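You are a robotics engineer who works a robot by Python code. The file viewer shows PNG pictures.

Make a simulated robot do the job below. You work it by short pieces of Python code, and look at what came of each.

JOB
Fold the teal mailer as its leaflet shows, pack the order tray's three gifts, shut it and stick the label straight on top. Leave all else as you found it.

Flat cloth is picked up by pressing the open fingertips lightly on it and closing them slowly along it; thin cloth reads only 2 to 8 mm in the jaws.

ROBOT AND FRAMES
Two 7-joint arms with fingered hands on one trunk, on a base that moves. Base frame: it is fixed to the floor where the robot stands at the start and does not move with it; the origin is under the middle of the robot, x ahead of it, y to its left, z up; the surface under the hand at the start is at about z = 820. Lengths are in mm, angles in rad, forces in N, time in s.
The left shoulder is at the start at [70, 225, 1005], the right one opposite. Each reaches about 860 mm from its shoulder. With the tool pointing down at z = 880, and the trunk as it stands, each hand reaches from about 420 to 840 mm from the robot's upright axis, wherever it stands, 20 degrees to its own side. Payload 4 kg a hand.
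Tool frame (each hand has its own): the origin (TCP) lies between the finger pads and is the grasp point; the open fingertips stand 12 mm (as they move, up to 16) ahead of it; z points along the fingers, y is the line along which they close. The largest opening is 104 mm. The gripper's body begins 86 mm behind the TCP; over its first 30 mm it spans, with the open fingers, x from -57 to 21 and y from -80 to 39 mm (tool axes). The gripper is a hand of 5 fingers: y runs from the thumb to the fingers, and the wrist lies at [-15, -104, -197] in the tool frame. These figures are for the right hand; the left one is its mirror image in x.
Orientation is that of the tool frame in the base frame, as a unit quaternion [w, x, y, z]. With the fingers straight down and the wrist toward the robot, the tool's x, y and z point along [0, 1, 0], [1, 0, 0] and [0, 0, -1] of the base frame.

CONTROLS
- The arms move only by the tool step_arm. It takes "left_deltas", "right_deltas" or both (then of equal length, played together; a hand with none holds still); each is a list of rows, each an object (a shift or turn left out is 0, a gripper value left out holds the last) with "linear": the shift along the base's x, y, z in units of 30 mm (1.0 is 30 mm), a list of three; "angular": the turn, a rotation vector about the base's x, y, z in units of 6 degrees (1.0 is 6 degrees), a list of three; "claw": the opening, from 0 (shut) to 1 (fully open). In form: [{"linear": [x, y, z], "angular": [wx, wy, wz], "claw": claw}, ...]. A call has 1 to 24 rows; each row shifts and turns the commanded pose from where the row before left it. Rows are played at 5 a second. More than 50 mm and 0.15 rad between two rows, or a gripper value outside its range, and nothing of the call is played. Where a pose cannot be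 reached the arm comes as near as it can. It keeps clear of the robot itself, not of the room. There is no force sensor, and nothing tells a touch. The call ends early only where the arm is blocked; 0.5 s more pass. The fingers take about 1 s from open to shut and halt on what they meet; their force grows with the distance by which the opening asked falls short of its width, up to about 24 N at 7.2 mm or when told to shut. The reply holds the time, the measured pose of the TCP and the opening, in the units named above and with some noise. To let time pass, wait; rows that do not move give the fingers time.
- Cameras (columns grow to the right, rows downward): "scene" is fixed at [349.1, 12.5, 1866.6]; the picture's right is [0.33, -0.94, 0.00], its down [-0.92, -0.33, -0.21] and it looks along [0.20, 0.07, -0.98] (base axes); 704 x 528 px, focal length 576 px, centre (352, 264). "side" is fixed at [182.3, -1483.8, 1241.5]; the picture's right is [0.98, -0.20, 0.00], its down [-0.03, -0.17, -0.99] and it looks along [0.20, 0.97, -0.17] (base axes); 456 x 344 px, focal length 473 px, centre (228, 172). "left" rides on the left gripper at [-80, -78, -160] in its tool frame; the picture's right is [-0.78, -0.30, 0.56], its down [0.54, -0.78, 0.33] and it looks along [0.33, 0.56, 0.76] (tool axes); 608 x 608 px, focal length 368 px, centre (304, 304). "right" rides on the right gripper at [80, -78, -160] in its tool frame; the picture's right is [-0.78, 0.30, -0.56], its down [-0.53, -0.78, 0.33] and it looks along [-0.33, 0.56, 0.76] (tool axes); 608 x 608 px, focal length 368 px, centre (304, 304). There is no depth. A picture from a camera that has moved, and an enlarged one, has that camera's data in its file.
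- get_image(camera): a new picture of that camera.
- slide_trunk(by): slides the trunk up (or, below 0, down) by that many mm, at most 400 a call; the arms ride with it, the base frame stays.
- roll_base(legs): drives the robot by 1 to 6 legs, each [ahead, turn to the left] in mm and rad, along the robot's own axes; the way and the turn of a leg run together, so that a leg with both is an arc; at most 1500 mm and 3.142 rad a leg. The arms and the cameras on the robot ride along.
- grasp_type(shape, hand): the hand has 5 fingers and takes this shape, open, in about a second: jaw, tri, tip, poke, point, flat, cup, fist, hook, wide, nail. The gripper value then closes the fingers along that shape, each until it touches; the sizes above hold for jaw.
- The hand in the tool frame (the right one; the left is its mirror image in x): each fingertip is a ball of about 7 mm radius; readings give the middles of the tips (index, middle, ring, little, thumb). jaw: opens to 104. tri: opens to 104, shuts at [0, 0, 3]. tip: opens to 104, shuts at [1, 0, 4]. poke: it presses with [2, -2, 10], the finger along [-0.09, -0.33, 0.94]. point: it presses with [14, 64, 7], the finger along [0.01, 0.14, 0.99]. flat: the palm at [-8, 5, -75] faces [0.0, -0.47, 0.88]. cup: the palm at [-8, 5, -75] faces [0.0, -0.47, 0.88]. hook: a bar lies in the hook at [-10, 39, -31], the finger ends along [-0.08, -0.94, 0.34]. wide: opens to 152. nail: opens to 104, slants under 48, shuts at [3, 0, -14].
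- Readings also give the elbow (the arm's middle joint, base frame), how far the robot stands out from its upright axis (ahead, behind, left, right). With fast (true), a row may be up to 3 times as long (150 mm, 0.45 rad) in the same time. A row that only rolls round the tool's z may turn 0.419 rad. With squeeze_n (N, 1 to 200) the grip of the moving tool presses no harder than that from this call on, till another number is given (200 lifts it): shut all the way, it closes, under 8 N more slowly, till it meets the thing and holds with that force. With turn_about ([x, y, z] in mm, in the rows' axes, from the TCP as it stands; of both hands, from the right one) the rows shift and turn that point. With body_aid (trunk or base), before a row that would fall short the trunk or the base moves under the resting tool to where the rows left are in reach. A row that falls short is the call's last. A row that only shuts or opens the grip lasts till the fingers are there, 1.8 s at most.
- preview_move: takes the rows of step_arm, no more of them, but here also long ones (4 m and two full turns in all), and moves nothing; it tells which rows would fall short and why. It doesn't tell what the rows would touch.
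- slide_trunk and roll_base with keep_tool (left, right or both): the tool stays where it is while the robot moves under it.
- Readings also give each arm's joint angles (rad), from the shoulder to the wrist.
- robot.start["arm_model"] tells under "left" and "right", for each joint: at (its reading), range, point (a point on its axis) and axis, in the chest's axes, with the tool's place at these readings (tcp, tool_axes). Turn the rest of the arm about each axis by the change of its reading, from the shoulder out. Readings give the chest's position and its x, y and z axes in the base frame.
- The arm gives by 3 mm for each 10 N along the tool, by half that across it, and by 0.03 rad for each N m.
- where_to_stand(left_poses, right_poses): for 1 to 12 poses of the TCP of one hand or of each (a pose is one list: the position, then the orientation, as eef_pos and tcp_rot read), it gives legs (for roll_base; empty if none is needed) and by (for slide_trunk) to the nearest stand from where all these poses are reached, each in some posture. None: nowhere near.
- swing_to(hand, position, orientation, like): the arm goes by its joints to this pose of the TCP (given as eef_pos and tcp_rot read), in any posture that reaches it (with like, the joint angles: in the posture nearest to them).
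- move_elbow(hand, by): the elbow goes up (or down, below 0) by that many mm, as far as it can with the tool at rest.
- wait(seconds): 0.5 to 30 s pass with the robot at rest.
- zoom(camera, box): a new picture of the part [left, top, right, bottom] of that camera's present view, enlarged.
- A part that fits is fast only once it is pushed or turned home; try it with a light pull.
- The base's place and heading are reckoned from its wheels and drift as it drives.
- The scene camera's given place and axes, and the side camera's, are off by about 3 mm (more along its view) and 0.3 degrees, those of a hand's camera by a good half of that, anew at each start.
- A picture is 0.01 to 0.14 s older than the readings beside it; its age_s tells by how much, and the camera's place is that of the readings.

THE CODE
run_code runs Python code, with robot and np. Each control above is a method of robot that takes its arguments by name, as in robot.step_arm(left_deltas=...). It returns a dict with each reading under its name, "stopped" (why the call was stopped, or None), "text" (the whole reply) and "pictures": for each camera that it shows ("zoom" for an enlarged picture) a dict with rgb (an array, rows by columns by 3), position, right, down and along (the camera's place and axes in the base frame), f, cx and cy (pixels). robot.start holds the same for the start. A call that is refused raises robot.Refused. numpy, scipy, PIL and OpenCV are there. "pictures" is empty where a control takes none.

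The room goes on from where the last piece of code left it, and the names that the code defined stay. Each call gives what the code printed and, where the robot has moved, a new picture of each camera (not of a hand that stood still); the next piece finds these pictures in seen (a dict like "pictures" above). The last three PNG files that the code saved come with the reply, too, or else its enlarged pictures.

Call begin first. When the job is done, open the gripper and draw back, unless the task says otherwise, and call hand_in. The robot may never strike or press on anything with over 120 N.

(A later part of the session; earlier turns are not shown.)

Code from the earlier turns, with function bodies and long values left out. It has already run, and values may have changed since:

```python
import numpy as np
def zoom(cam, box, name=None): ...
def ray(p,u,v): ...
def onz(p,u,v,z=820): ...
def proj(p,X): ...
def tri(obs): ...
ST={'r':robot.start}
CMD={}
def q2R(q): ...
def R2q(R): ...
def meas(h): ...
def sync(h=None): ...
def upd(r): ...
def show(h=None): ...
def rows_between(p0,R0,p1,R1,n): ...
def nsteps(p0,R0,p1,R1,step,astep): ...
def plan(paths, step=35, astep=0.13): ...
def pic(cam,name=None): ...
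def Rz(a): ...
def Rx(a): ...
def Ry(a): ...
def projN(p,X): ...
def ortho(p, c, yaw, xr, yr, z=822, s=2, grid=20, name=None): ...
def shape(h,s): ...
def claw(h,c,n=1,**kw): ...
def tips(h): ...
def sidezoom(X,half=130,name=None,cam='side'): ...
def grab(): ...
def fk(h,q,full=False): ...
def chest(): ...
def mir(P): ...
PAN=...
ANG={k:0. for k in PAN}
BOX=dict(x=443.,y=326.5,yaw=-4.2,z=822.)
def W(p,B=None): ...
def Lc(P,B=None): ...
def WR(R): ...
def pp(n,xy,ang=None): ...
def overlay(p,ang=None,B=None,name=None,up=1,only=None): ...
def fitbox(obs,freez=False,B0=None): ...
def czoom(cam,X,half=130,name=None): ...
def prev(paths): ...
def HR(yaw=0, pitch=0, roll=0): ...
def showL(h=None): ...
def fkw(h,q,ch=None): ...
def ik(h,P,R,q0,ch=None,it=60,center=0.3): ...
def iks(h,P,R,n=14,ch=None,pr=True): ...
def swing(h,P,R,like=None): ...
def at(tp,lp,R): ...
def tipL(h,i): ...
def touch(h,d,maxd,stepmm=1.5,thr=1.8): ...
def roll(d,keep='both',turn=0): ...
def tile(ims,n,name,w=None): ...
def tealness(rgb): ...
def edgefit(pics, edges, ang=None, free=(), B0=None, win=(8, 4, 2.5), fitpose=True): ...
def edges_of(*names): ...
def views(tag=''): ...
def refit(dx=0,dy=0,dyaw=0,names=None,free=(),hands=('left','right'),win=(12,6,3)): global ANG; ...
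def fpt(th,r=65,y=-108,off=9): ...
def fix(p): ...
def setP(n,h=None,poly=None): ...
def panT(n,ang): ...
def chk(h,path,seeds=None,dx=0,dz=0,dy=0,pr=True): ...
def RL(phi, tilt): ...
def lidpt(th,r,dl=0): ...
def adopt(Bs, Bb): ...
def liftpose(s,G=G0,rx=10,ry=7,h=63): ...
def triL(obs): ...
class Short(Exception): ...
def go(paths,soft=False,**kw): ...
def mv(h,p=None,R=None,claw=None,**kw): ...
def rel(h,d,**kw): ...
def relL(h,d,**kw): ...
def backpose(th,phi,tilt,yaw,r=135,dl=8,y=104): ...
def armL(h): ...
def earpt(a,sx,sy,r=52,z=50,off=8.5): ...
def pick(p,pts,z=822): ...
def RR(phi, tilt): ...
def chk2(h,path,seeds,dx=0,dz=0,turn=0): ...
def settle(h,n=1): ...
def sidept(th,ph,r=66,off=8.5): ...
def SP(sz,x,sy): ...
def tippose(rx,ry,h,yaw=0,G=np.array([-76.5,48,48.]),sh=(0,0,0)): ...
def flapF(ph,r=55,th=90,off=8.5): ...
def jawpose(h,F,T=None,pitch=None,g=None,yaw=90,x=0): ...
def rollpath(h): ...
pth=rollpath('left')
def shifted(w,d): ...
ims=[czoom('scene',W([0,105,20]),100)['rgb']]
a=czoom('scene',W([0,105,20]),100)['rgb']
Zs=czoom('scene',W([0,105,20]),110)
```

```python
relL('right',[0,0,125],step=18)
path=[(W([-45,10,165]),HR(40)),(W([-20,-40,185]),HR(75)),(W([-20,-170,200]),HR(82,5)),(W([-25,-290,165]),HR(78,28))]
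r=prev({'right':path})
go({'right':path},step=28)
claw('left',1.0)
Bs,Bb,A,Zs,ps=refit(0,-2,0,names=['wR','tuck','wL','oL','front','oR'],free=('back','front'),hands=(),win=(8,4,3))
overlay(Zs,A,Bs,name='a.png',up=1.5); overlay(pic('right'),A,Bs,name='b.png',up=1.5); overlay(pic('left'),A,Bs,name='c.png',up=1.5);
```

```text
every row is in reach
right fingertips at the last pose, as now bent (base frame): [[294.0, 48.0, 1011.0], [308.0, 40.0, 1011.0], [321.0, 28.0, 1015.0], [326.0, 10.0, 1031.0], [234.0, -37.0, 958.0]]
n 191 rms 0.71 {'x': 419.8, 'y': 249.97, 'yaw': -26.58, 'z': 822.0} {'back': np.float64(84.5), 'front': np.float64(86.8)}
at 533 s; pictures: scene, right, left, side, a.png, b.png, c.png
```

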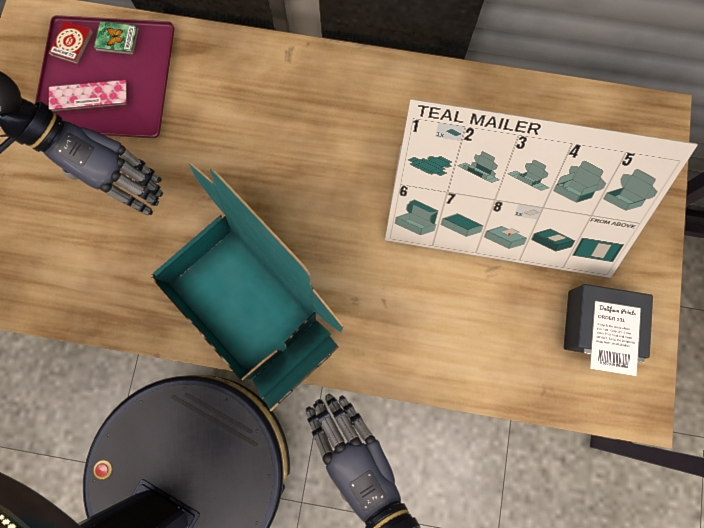

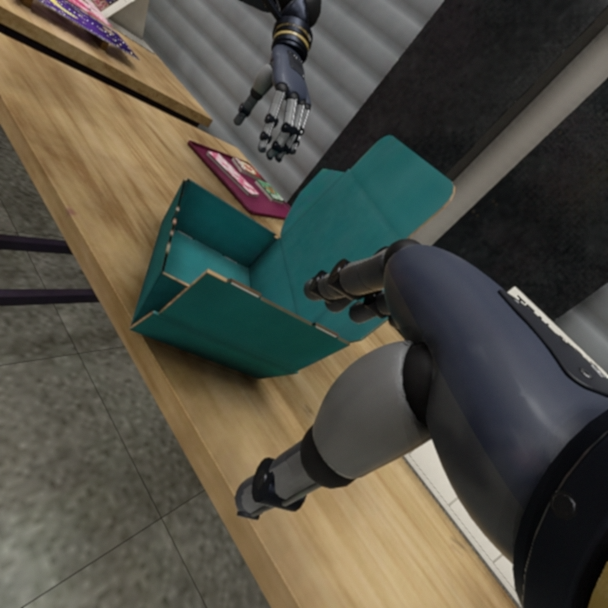

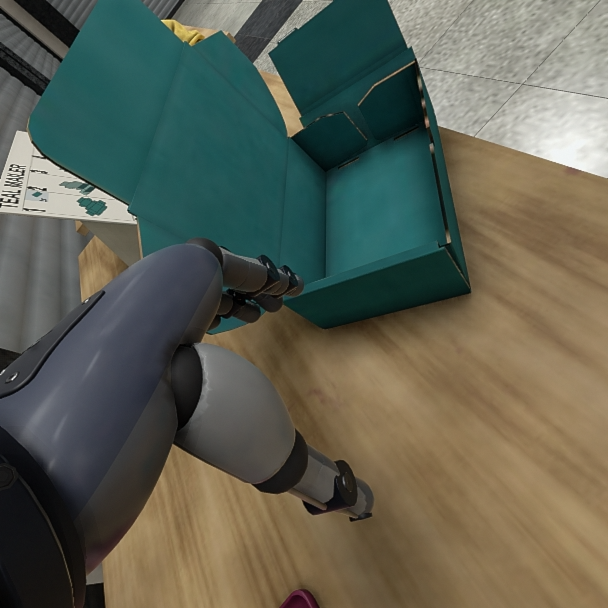

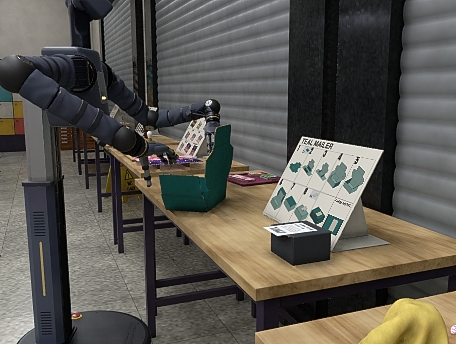

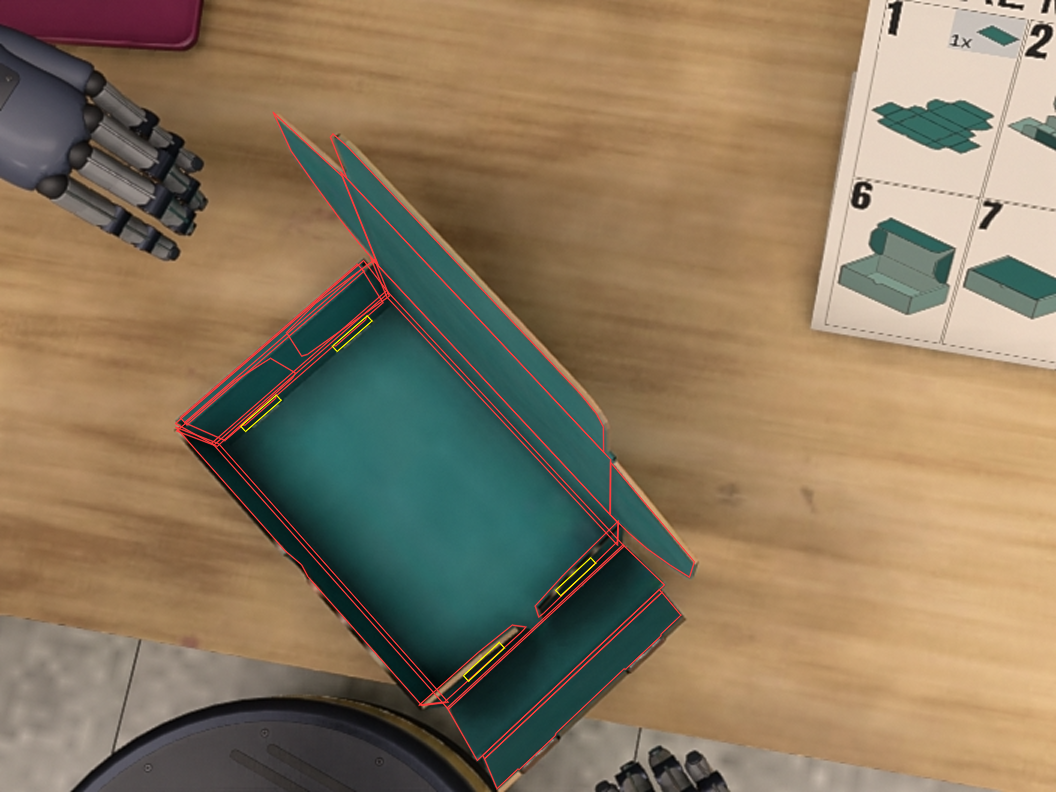

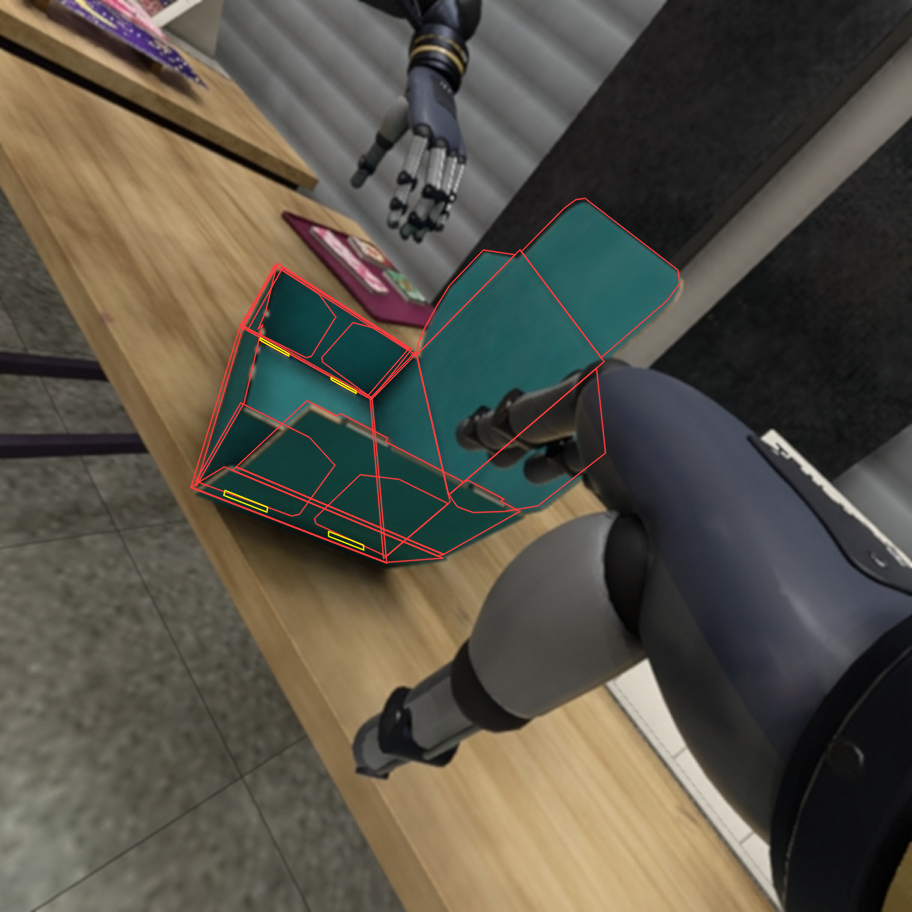

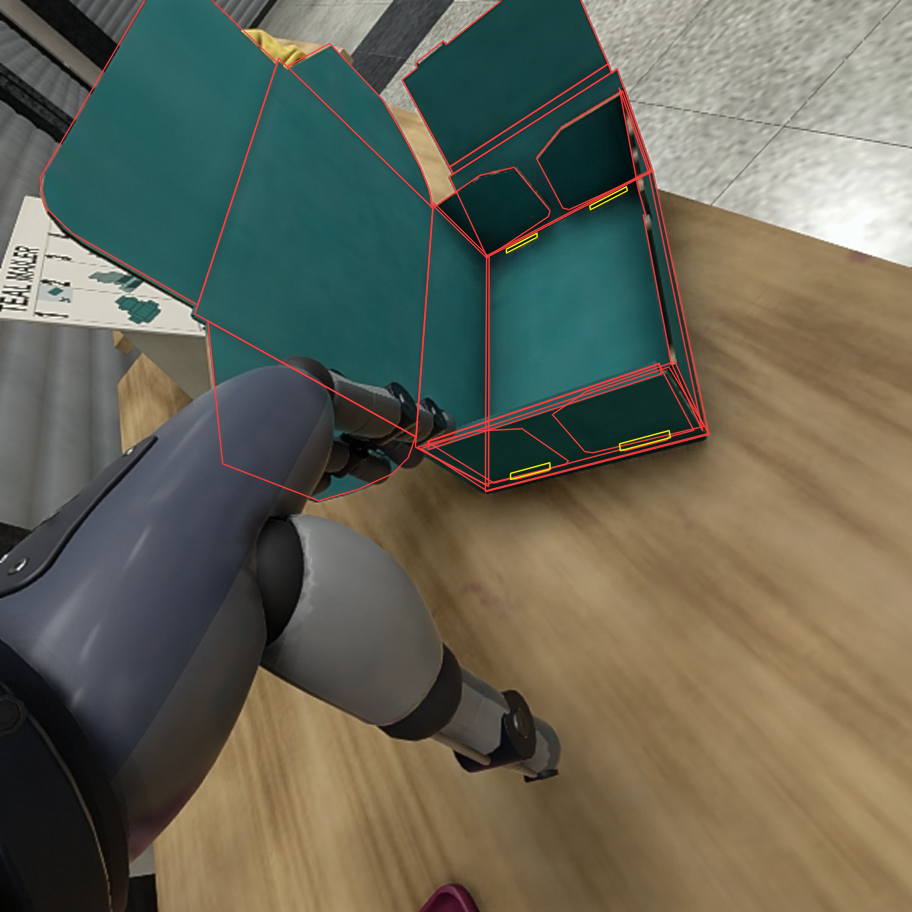

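```python
BOX.update(Bs); ANG.update(back=84.5,front=87)
go({'left':[(W([-10,100,130]),HR(-90)),(W([-10,100,30]),HR(-90))]},step=22)
mv('left',W([-10,100,5.5]),step=6); showL('left')
pth=rollpath('right'); r=prev({'right':pth})
go({'right':pth[:1]},step=20)
go({'right':pth[1:5]},step=9); showL('right')
ims=[]
for i,ph in ((5,70),(6,90),(7,102),(8,115),(9,128)):
    go({'right':[pth[i]]},step=7); settle('right'); print(ph,tipL('right',1),tipL('right',4),ST['r']['right_grip_width'],round(pth[i][2]*104))
    if ph in (90,128): ims.append(czoom('scene',W([0,-80,60]),150)['rgb'])
showL(); tile(ims,2,'a.png')
```

```text
left loc [ -8.6 100.4  10.9] err [1.4 0.4 5.4] rot [-0.7  0.2 -0.1] grip 97.1 q [0.66, 0.36, -0.86, 1.26, 1.35, -1.36, -1.38]
right hand would fall short: row 1, 2, 3, 4, 5, 6, 7, 8, 9, 10, 11, 12, 13, 14, 15 (row 1: joint 3, 5 at its end (1 is at the shoulder); short by 69.0 mm and 0.14 rad; another posture of the arm reaches the last pose; with body_aid the robot looks for a place from which the rows are in reach)
right fingertips at the last pose, as now bent (base frame): [[376.0, 205.0, 852.0], [392.0, 199.0, 851.0], [408.0, 192.0, 855.0], [421.0, 184.0, 874.0], [329.0, 98.0, 862.0]]
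!! ['right hand out of reach, approached as far as the arm can: row 2 (row 2: joint 3, 5 at its end (1 is at the shoulder); short by 17.0 mm and 0.035 rad)']
Traceback (most recent call last):
  File "code89", line 6, in <module>
    go({'right':pth[:1]},step=20)
    ~~^^^^^^^^^^^^^^^^^^^^^^^^^^^
  File "code44", line 6, in go
    if not ok and not soft: raise Short('move fell short')
                            ^^^^^^^^^^^^^^^^^^^^^^^^^^^^^^
Short: move fell short
at 542 s; pictures: scene, right, left, side
```

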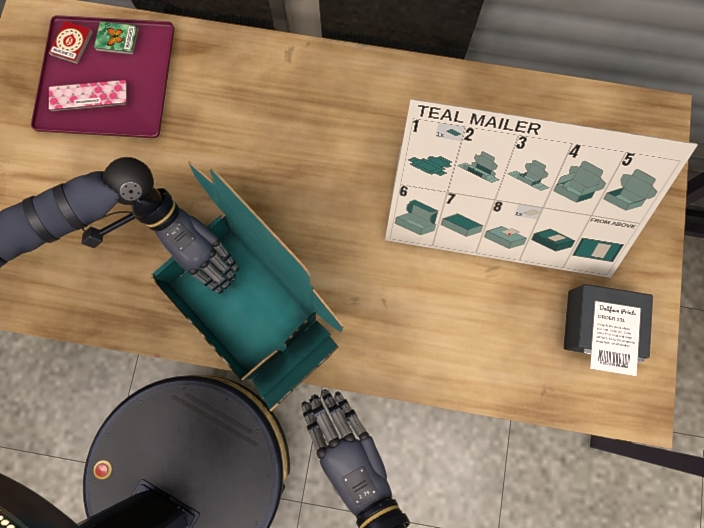

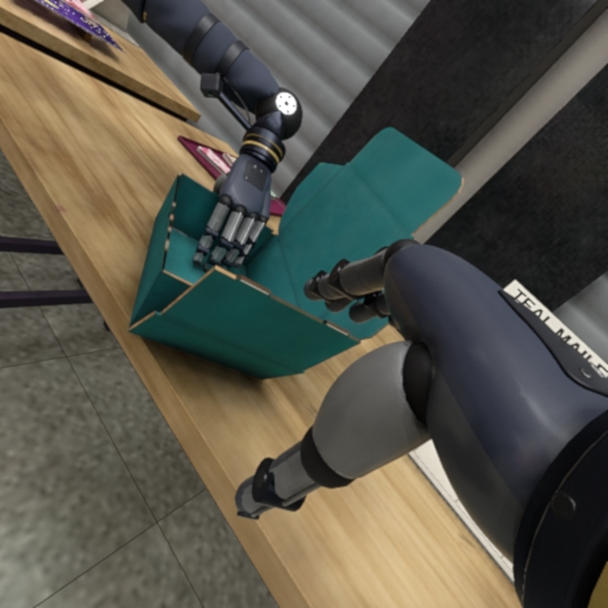

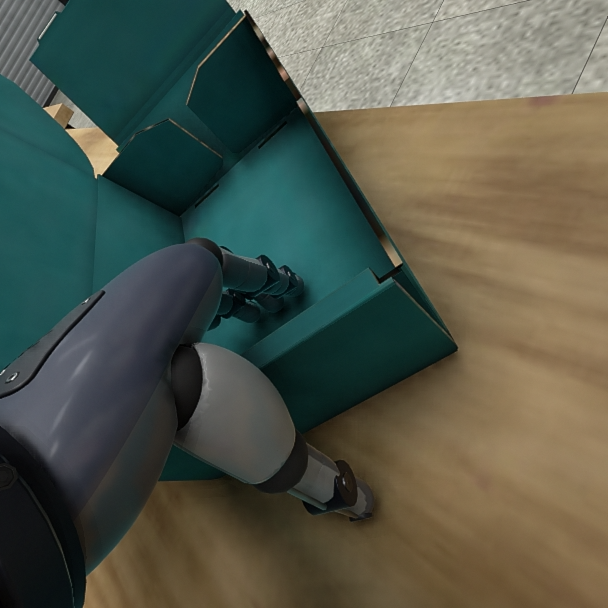

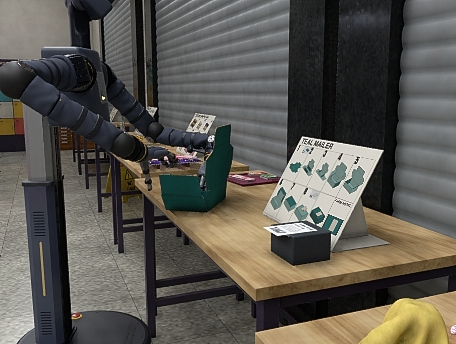

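```python
print(ST['r']['right_joint angles'], Lc(ST['r']['right_elbow']))
res=chk('right',pth); 
for m,ms,qs,els in res: print(round(m,2),np.round(qs[0],2).tolist(),np.round(qs[7],2).tolist(),np.round(qs[-1],2).tolist(),round(els[0]))
iks('right',*CMD['right']);
```

```text
[1.841, 1.763, -2.538, 2.072, 2.88, -0.51, -2.009] [-254.3 -630.3  448.4]
right 0 0 margins [0.53, 0.6, 0.64, 0.74, 0.76, 0.8, 0.73, 0.68, 0.65, 0.62, 0.62, 0.62, 0.62, 0.62, 0.62] minelbow 169 [-0.48, 0.38, 0.38, 1.98, 1.69, -1.11, -1.35] [0.5, 0.83, -0.99, 1.89, 1.11, -0.96, -0.46]
right 0 0 margins [0.53, 0.6, 0.64, 0.74, 0.8, 0.81, 0.73, 0.68, 0.56, 0.16, 0.09, 0.62, 0.62, 0.62, 0.62] minelbow 277 [0.08, 1.45, -1.04, 1.98, 0.61, 0.47, 0.23] [0.5, 0.83, -0.99, 1.89, 1.11, -0.96, -0.46]
0.53 [-0.48, 0.38, 0.38, 1.98, 1.69, -1.11, -1.35] [0.06, 0.7, -0.44, 1.83, 1.56, -0.86, -1.12] [0.5, 0.83, -0.99, 1.89, 1.11, -0.96, -0.46] 199
0.09 [0.08, 1.45, -1.04, 1.98, 0.61, 0.47, 0.23] [0.77, 1.04, -1.47, 1.83, -0.8, 0.31, 1.63] [0.5, 0.83, -0.99, 1.89, 1.11, -0.96, -0.46] 421
0.09 [-0.62, 1.16, -0.13, 1.98, -0.32, 0.42, 1.03] [0.77, 1.04, -1.47, 1.83, -0.8, 0.31, 1.63] [0.5, 0.83, -0.99, 1.89, 1.11, -0.96, -0.46] 357
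0.03 [0.03, 1.45, -0.99, 1.98, -2.55, -0.47, -2.9] [1.26, 0.97, -2.12, 1.83, -2.68, -0.25, -2.6] [1.65, 0.65, -2.53, 1.89, -2.3, 0.13, -2.63] 420
  q [0.32, 1.68, -1.17, 2.07, 0.27, 0.52, 0.66] margin 0.45 elbow loc [-207.  -619.8  495.3]
  q [-0.47, 0.53, 0.51, 2.07, 1.74, -1.28, -1.19] margin 0.45 elbow loc [-361.5 -509.1  219.8]
  q [-0.68, 0.87, 0.4, 2.07, -1.13, 0.91, 1.82] margin 0.45 elbow loc [-341.6 -587.5  304.2]
  q [-0.15, 1.72, -0.76, 2.07, -2.71, -0.54, -2.62] margin 0.16 elbow loc [-191.3 -612.8  509.5]
at 542 s; pictures: none, as the robot has not moved
```

```python
r=upd(robot.move_elbow(hand='right',by=-240)); print([l for l in r['text'].split('\n') if 'right_elbow' in l or 'short' in l or 'far' in l]); sync('right'); showL('right')
r=prev({'right':pth})
```

```text
['right_elbow: [-89.7, -199.9, 1270.4]', 'right hand out of reach, approached as far as the arm can: row 1']
right loc [ -28.7 -277.6  151.4] err [0. 0. 0.] rot [0. 0. 0.] grip 96.9 q [1.84, 1.76, -2.54, 2.07, 2.88, -0.51, -2.01]
right hand would fall short: row 1, 2, 3, 4, 5, 6, 7, 8, 9, 10, 11, 12, 13, 14, 15 (row 1: joint 3, 5 at its end (1 is at the shoulder); short by 68.0 mm and 0.14 rad; another posture of the arm reaches the last pose; with body_aid the robot looks for a place from which the rows are in reach)
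right fingertips at the last pose, as now bent (base frame): [[378.0, 203.0, 853.0], [394.0, 197.0, 851.0], [409.0, 191.0, 855.0], [422.0, 182.0, 874.0], [331.0, 96.0, 862.0]]
at 544 s; pictures: scene, side
```

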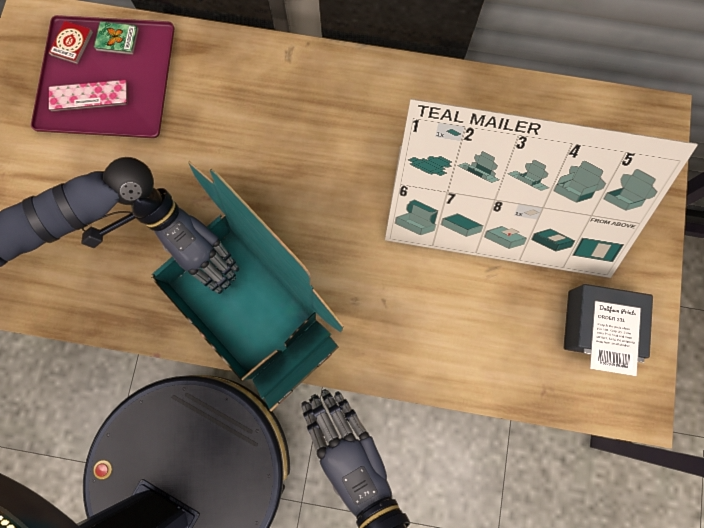

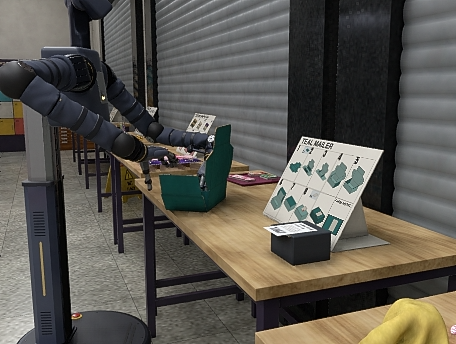

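```python
P1=W([0,-400,260]); R1=HR(75,25)
prev({'right':[(P1,R1)]})
go({'right':[(P1,R1)]},soft=True); showL('right')
P2=W([-10,-470,200]); R2=HR(70,30)
like=ik('right',P2,R2,[-0.48,0.38,0.38,1.98,1.69,-1.11,-1.35])[0]; print(P2,like.round(2).tolist())
if Lc(meas('right')[0])[1]<-380:
    try:
        r=upd(robot.swing_to(hand='right',position=[float(x) for x in P2],orientation=R2q(R2),like=[float(x) for x in like])); sync('right'); showL('right')
        prev({'right':pth})
    except robot.Refused as e: print('refused',e)
```

```text
every row is in reach
right fingertips at the last pose, as now bent (base frame): [[272.0, -65.0, 1104.0], [286.0, -74.0, 1104.0], [298.0, -86.0, 1108.0], [302.0, -104.0, 1124.0], [205.0, -148.0, 1056.0]]
right loc [  -3.8 -404.3  262.5] err [-3.8 -4.3  2.5] rot [ 0.1 -0.2  0.1] grip 96.9 q [1.63, 2.01, -1.86, 1.93, 2.59, -1.02, -1.52]
[ 200.5 -165.9 1022. ] [-0.45, 0.65, 0.97, 1.68, 1.95, -1.67, -1.3]
right loc [  -9.3 -469.7  199.7] err [0. 0. 0.] rot [0. 0. 0.] grip 96.9 q [-0.47, 0.66, 0.96, 1.68, 1.96, -1.66, -1.3]
every row is in reach
right fingertips at the last pose, as now bent (base frame): [[376.0, 203.0, 852.0], [392.0, 198.0, 851.0], [408.0, 191.0, 855.0], [421.0, 183.0, 874.0], [330.0, 96.0, 862.0]]
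at 554 s; pictures: scene, right, side
```

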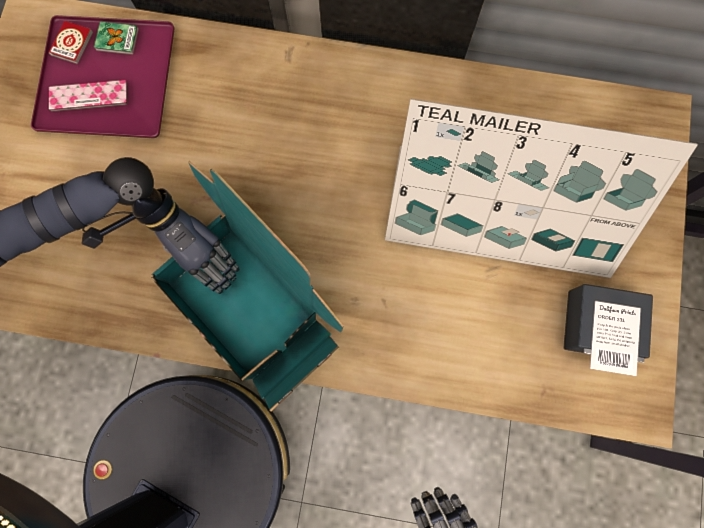

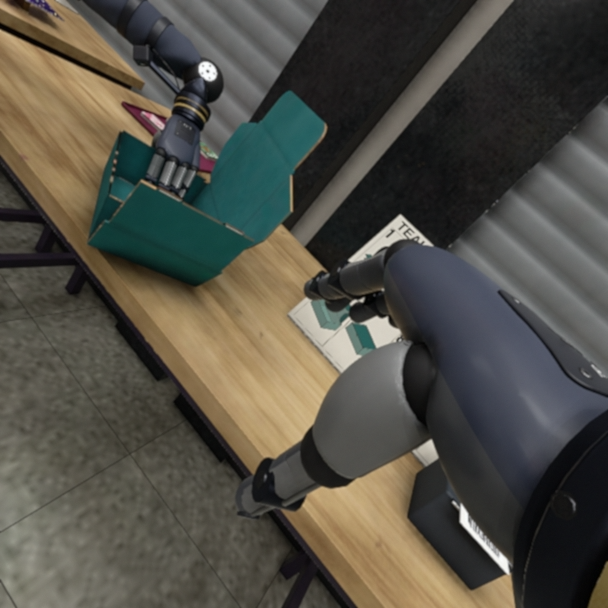

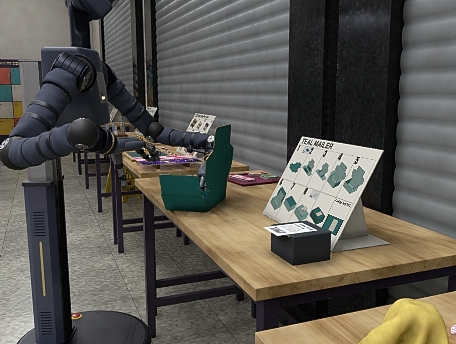

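```python
import inspect
print(BOX, ANG)
for w in pth:
    print(np.round(Lc(w[0]),1), w[2])
showL('right'); showL('left')
```

```text
{'x': np.float64(419.795192801232), 'y': np.float64(249.97411581427835), 'yaw': np.float64(-26.584814684378966), 'z': 822.0} {'base': 0.0, 'front': 87, 'back': 84.5, 'lid': 0, 'tuck': 0.0, 'feL': 90, 'beL': 86, 'wL': 0.0, 'oL': 90, 'sL': 90, 'iL': 90, 'feR': 89, 'beR': 88, 'wR': 0.0, 'oR': 55, 'sR': 8, 'iR': 9}
[ -27.4 -239.7   94.3] 1.0
[ -25.4 -231.5   85.9] 1.0
[ -21.4 -183.    95.7] 1.0
[ -16.5 -137.8   93.2] 0.9509803921568627
[ -13.5 -115.7   87.1] 0.8333333333333334
[ -12.2 -102.8   78.8] 0.7273288423086749
[-11.  -98.1  69.8] 0.6497814607674329
[-11.  -96.7  63.9] 0.5930307097885672
[-11.  -96.8  57.1] 0.5314803641817997
[-11.  -98.5  50.6] 0.4652420521531842
[ -11.  -102.4   45.7] 0.37839206297921385
[ -11.  -106.2   42.5] 0.30038954800509804
[ -11.  -110.    40.7] 0.2221519838154567
[ -11.  -113.8   38.6] 0.14745069377381625
[ -11.  -117.5   36.7] 0.07401906438783687
right loc [  -9.3 -469.7  199.7] err [0. 0. 0.] rot [0. 0. 0.] grip 96.9 q [-0.47, 0.66, 0.96, 1.68, 1.96, -1.66, -1.3]
left loc [ -9.2 101.1  12. ] err [0.8 1.1 6.5] rot [-0.8  0.2 -0.1] grip 98.1 q [0.66, 0.36, -0.87, 1.26, 1.36, -1.35, -1.38]
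at 554 s; pictures: none, as the robot has not moved
```

```python
go({'right':pth[:1]},step=20)
showL('right')
czoom('scene',W([0,-60,40]),230,'a.png')
czoom('side',W([0,-100,60]),220,'b.png')
```

```text
right loc [ -27.5 -240.6   94.9] err [-0.1 -1.   0.6] rot [0.2 0.1 0.2] grip 96.9 q [-0.41, 0.24, 0.48, 1.98, 1.6, -1.29, -1.34]
at 560 s; pictures: scene, right, side, a.png, b.png
```

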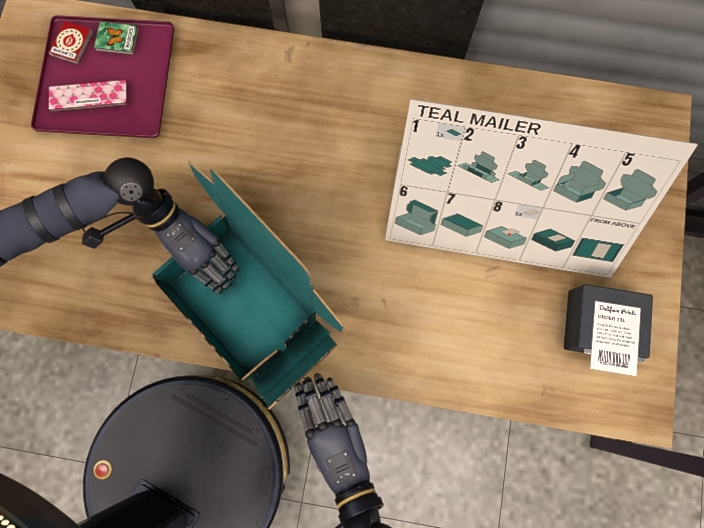

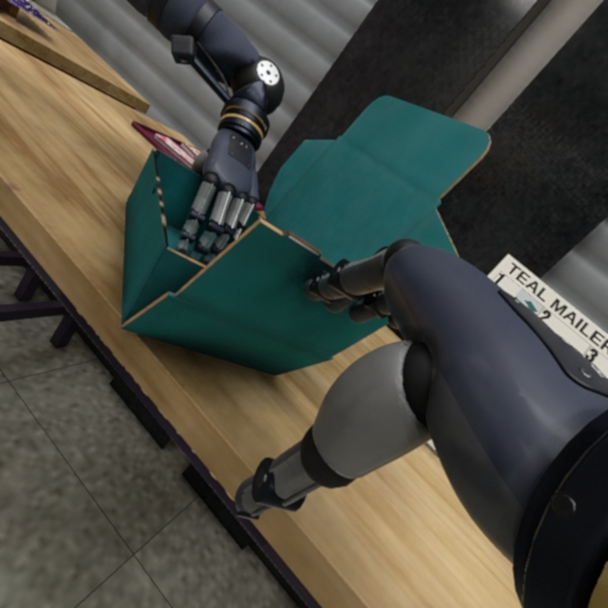

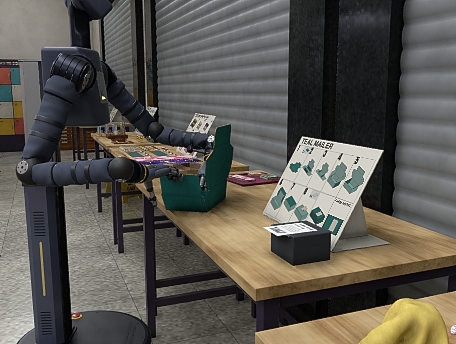

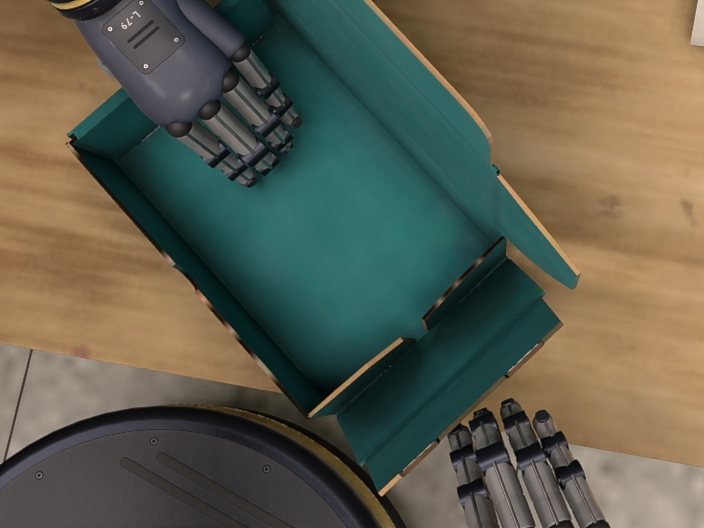

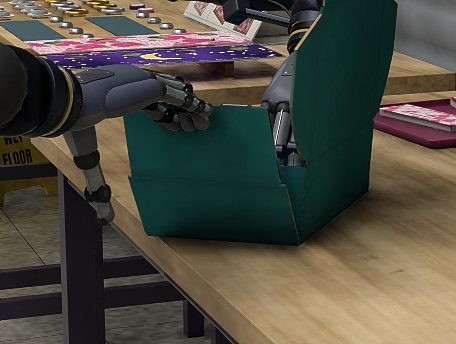

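```python
go({'right':pth[1:5]},step=9)
showL('right')
for k in range(5,8):
    go({'right':pth[k:k+1]},step=7); showL('right')
czoom('scene',W([0,-60,40]),200,'a.png')
czoom('side',W([0,-100,60]),200,'b.png')
```

```text
right loc [ -12.9 -116.3   87.6] err [ 0.6 -0.6  0.5] rot [0.3 0.1 0.3] grip 86.0 q [-0.16, 0.21, 0.17, 1.7, 1.72, -1.32, -1.53]
right loc [ -12.  -104.    79.8] err [ 0.1 -1.2  1. ] rot [ 0.2 -0.2  0.5] grip 75.4 q [-0.12, 0.23, 0.12, 1.69, 1.66, -1.32, -1.5]
right loc [-12.7 -98.4  71.1] err [-1.7 -0.3  1.3] rot [ 0.2 -0.1  0.3] grip 68.8 q [-0.08, 0.29, 0.02, 1.78, 1.45, -1.29, -1.32]
right loc [-11.9 -97.8  64. ] err [-0.9 -1.2  0.1] rot [ 0.3 -0.   0.3] grip 62.4 q [-0.05, 0.32, -0.05, 1.83, 1.3, -1.28, -1.19]
at 569 s; pictures: scene, right, side, a.png, b.png
```

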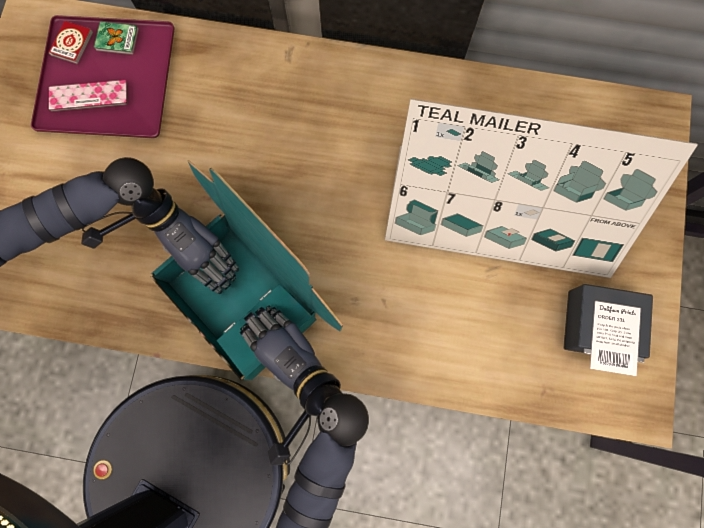

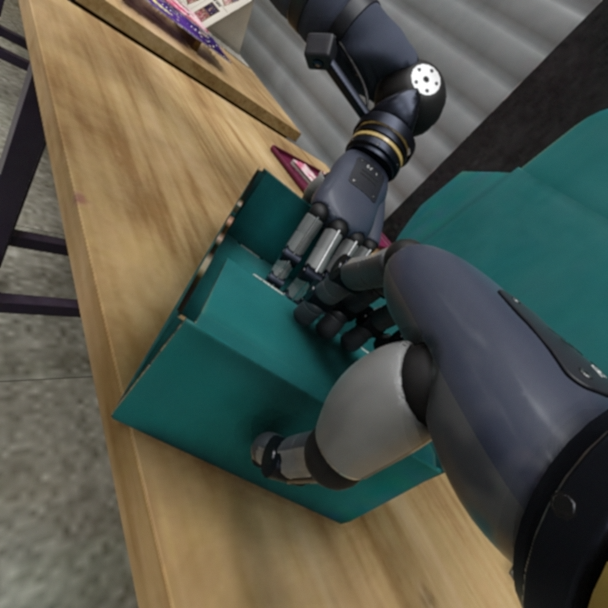

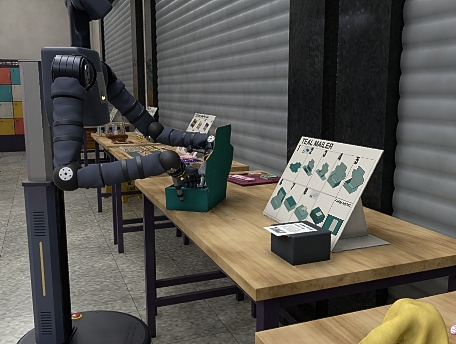

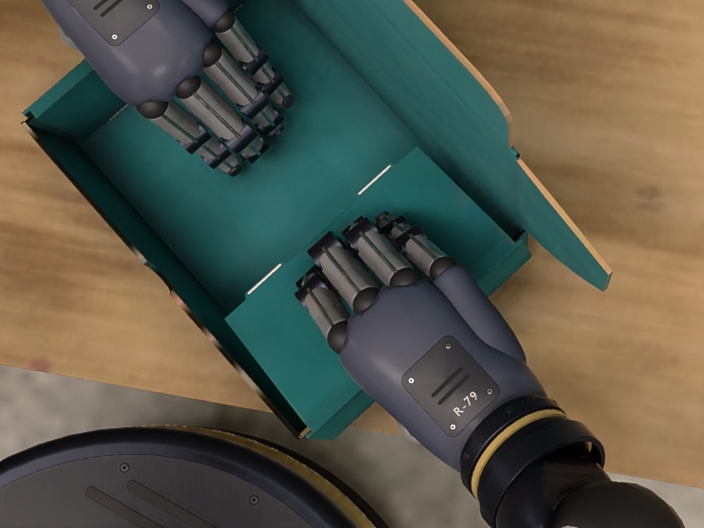

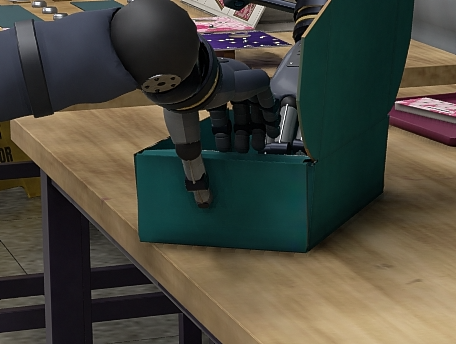

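```python
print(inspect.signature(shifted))
for k in range(8,12):
    go({'right':pth[k:k+1]},step=7); showL('right')
czoom('scene',W([0,-60,40]),200,'a.png')
czoom('side',W([0,-100,60]),200,'b.png')
print(np.round(Lc(shifted(pth[12],[0,2,1])[0]),1))
```

```text
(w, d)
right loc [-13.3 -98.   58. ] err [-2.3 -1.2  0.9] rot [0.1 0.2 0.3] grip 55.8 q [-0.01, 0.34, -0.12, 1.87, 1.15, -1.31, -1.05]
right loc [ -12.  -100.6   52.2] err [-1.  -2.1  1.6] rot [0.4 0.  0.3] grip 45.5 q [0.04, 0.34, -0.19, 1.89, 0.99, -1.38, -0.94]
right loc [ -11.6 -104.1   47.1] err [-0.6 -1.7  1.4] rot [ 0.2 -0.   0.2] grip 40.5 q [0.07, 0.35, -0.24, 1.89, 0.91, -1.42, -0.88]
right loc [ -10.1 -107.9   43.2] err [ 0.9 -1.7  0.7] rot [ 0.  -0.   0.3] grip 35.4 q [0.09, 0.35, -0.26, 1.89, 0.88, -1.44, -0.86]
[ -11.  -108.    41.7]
at 573 s; pictures: scene, right, side, a.png, b.png
```

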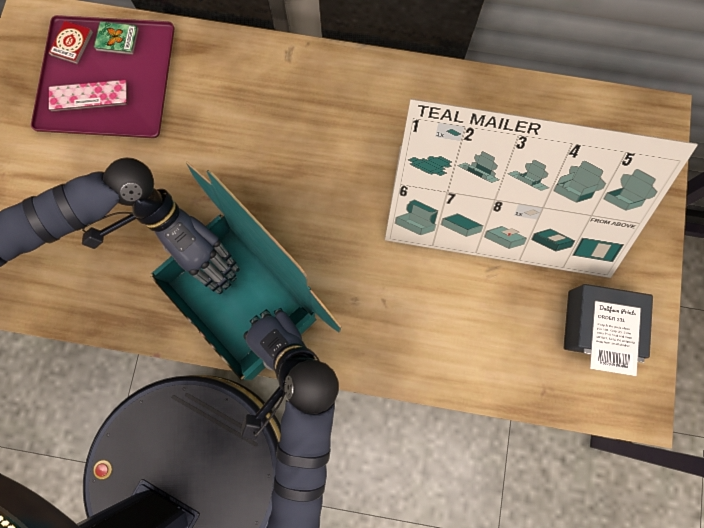

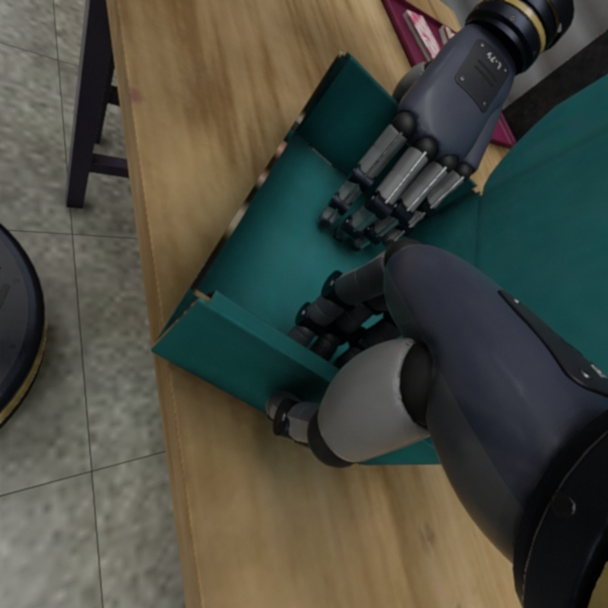

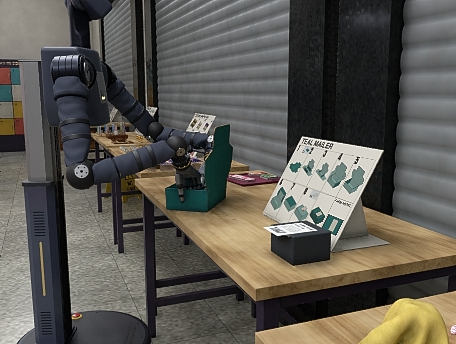

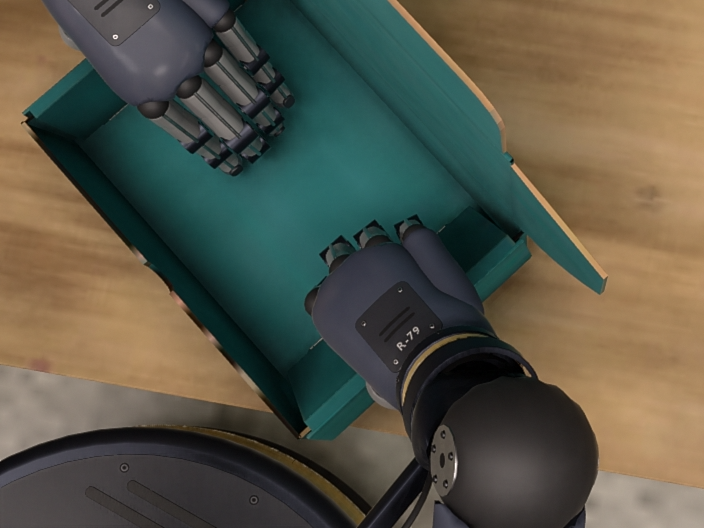

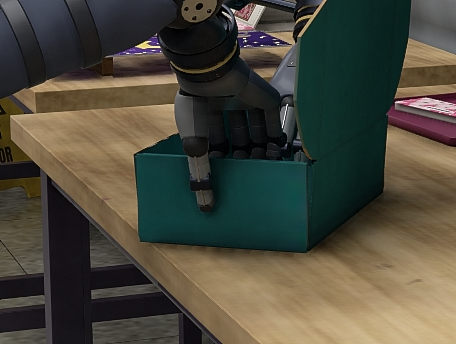

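```python
for k,dz in ((12,1),(13,3.5),(14,5)):
    go({'right':[shifted(pth[k],[0,0,dz])]},step=6); showL('right')
claw('right',0); showL('right')
czoom('scene',W([0,-60,40]),200,'a.png')
czoom('side',W([0,-100,60]),200,'b.png')
```

```text
right loc [ -11.7 -110.8   42.3] err [-0.7 -0.8  0.6] rot [ 0.3 -0.2  0.3] grip 23.9 q [0.1, 0.36, -0.28, 1.9, 0.84, -1.46, -0.83]
right loc [ -12.3 -114.6   42.3] err [-1.3 -0.8  0.2] rot [0.3 0.1 0.3] grip 18.9 q [0.1, 0.37, -0.28, 1.9, 0.84, -1.48, -0.82]
right loc [ -10.6 -117.6   42.4] err [ 0.4 -0.   0.7] rot [ 0.7 -0.1  0.3] grip 17.1 q [0.1, 0.37, -0.27, 1.9, 0.85, -1.48, -0.83]
right loc [ -10.7 -117.6   42.4] err [ 0.3 -0.1  0.7] rot [ 0.7 -0.1  0.3] grip 16.8 q [0.1, 0.37, -0.27, 1.9, 0.85, -1.48, -0.83]
at 578 s; pictures: scene, right, side, a.png, b.png
```

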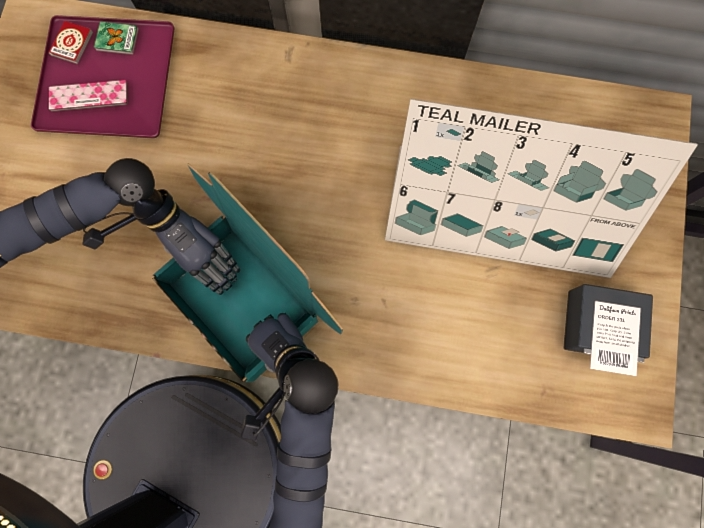

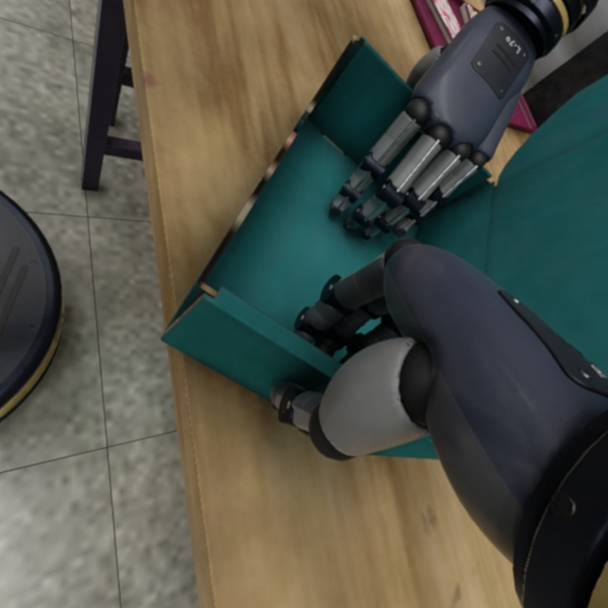

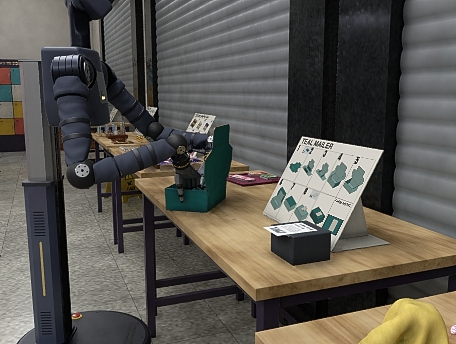

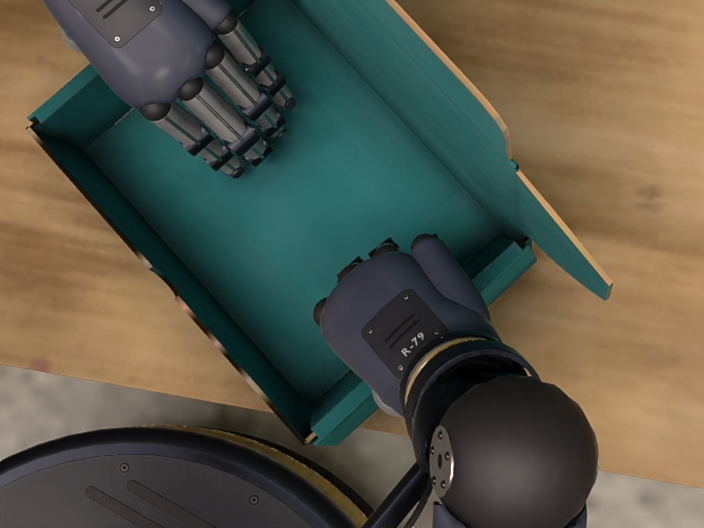

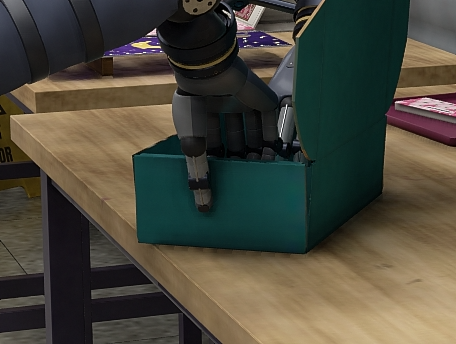

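```python
p=pic('left','a.png')
uv=proj(p,W([0,-105,10])); print(uv)
u,v=np.ravel(uv)[:2]
zoom('left',[int(max(0,u-130)),int(max(0,v-130)),int(min(608,u+130)),int(min(608,v+130))],'b.png')
showL('left'); showL('right')
print([np.round(tipL('right',i),1) for i in range(5)])
czoom('scene',W([0,-100,40]),130,'c.png')
```

```text
[233.5 168.5]
left loc [-8.2 99.7 12. ] err [ 1.8 -0.3  6.5] rot [-0.9  0.3 -0.1] grip 98.4 q [0.66, 0.36, -0.87, 1.26, 1.36, -1.35, -1.37]
right loc [ -10.7 -117.6   42.4] err [ 0.3 -0.1  0.7] rot [ 0.7 -0.1  0.3] grip 16.8 q [0.1, 0.37, -0.27, 1.9, 0.85, -1.48, -0.83]
[array([ -15.6, -100.4,   37.7]), array([  -1.3, -101. ,   38.4]), array([  15.6, -101.6,   42.4]), array([  32. , -103.3,   53.9]), array([ -10.9, -129.7,   41.6])]
at 581 s; pictures: a.png, b.png, c.png
```

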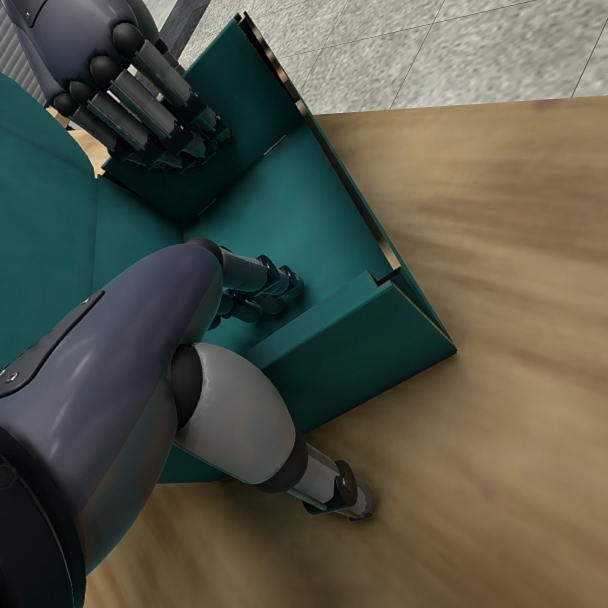

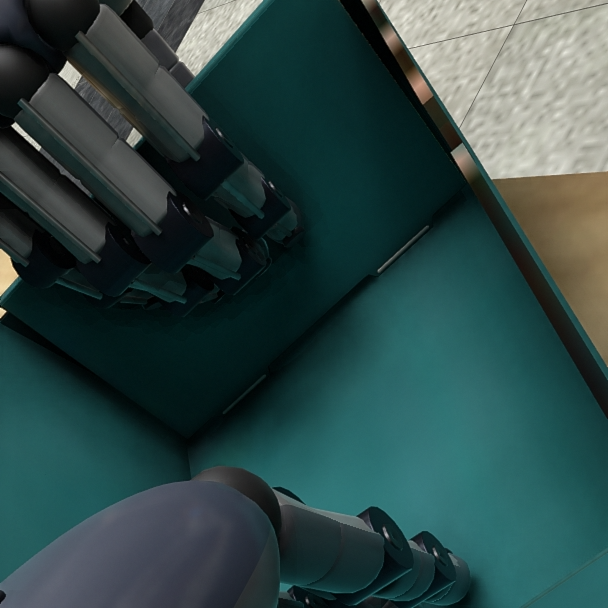

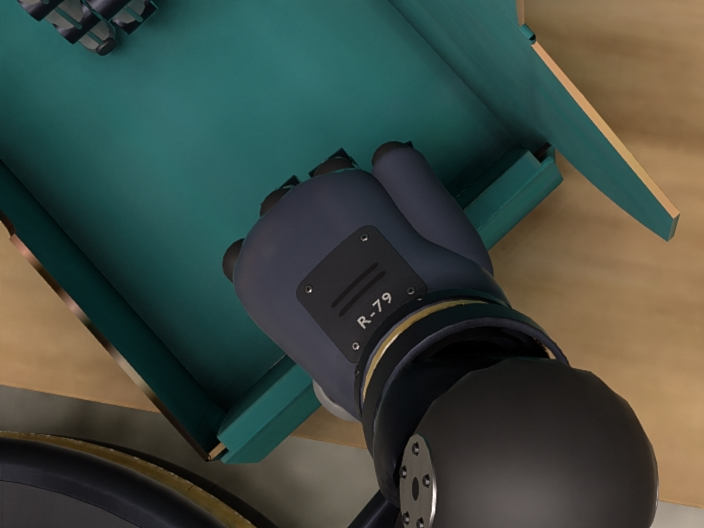

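```python
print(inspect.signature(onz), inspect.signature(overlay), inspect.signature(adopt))
print([k for k in PAN])
ANG.update(oR=90,sR=90,iR=85)
out=refit(0,0,0,names=['front','back','base','oL','oR'],hands=('left','right'))
print(out[0],out[1],out[2])
```

```text
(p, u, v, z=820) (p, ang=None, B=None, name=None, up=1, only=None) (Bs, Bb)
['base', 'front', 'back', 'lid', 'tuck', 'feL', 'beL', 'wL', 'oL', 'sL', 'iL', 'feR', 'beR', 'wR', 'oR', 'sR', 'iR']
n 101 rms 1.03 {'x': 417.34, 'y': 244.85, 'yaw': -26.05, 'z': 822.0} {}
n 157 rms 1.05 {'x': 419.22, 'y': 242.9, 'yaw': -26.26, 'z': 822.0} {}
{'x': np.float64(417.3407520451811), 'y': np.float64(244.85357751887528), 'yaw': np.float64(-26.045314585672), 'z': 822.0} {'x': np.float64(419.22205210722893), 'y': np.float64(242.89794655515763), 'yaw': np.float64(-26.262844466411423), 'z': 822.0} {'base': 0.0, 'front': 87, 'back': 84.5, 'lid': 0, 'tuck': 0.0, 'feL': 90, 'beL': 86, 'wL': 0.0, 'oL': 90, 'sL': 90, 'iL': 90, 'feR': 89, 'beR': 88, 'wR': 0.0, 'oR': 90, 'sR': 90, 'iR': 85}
at 581 s; pictures: 595_zoom.png
```

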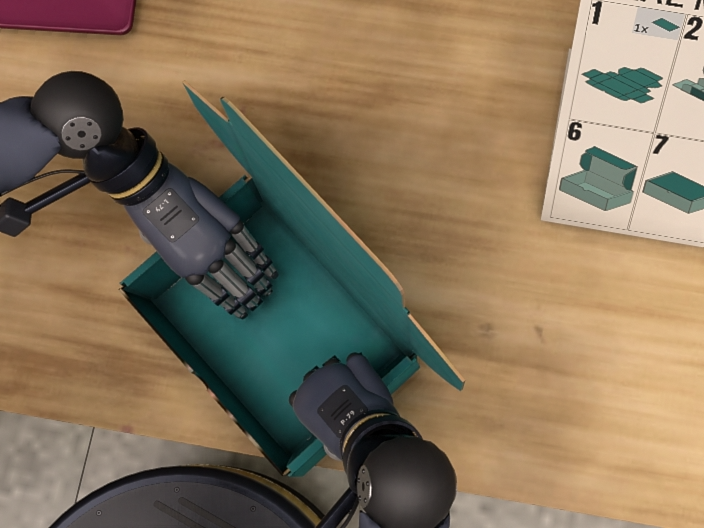

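```python
Bs,Bb=out[0],out[1]
old=dict(BOX)
BOX.update(x=float(Bb['x']+Bs['x'])/2,y=float(Bb['y']+Bs['y'])/2,yaw=float(Bb['yaw']+Bs['yaw'])/2)
showL('right'); print([np.round(tipL('right',i),1) for i in range(5)])
p=pic('left','a0.png')
z=zoom('left',[130,60,340,270],'b0.png')
overlay(z,None,None,'a.png',1,['base','iR','sR','oR','front','back'])
z2=zoom('right',[120,220,420,520],'c0.png')
overlay(z2,None,None,'b.png',1,['base','iR','sR','oR','front','back'])
```

```text
right loc [ -12.9 -111.4   42.4] err [ 0.3 -0.1  0.7] rot [ 0.7 -0.1  0.3] grip 16.8 q [0.1, 0.37, -0.27, 1.9, 0.85, -1.48, -0.83]
[array([-17.7, -94.1,  37.7]), array([ -3.4, -94.9,  38.4]), array([ 13.5, -95.6,  42.4]), array([ 29.9, -97.4,  53.9]), array([ -13.2, -123.4,   41.6])]
at 581 s; pictures: a.png, c0.png, b.png
```

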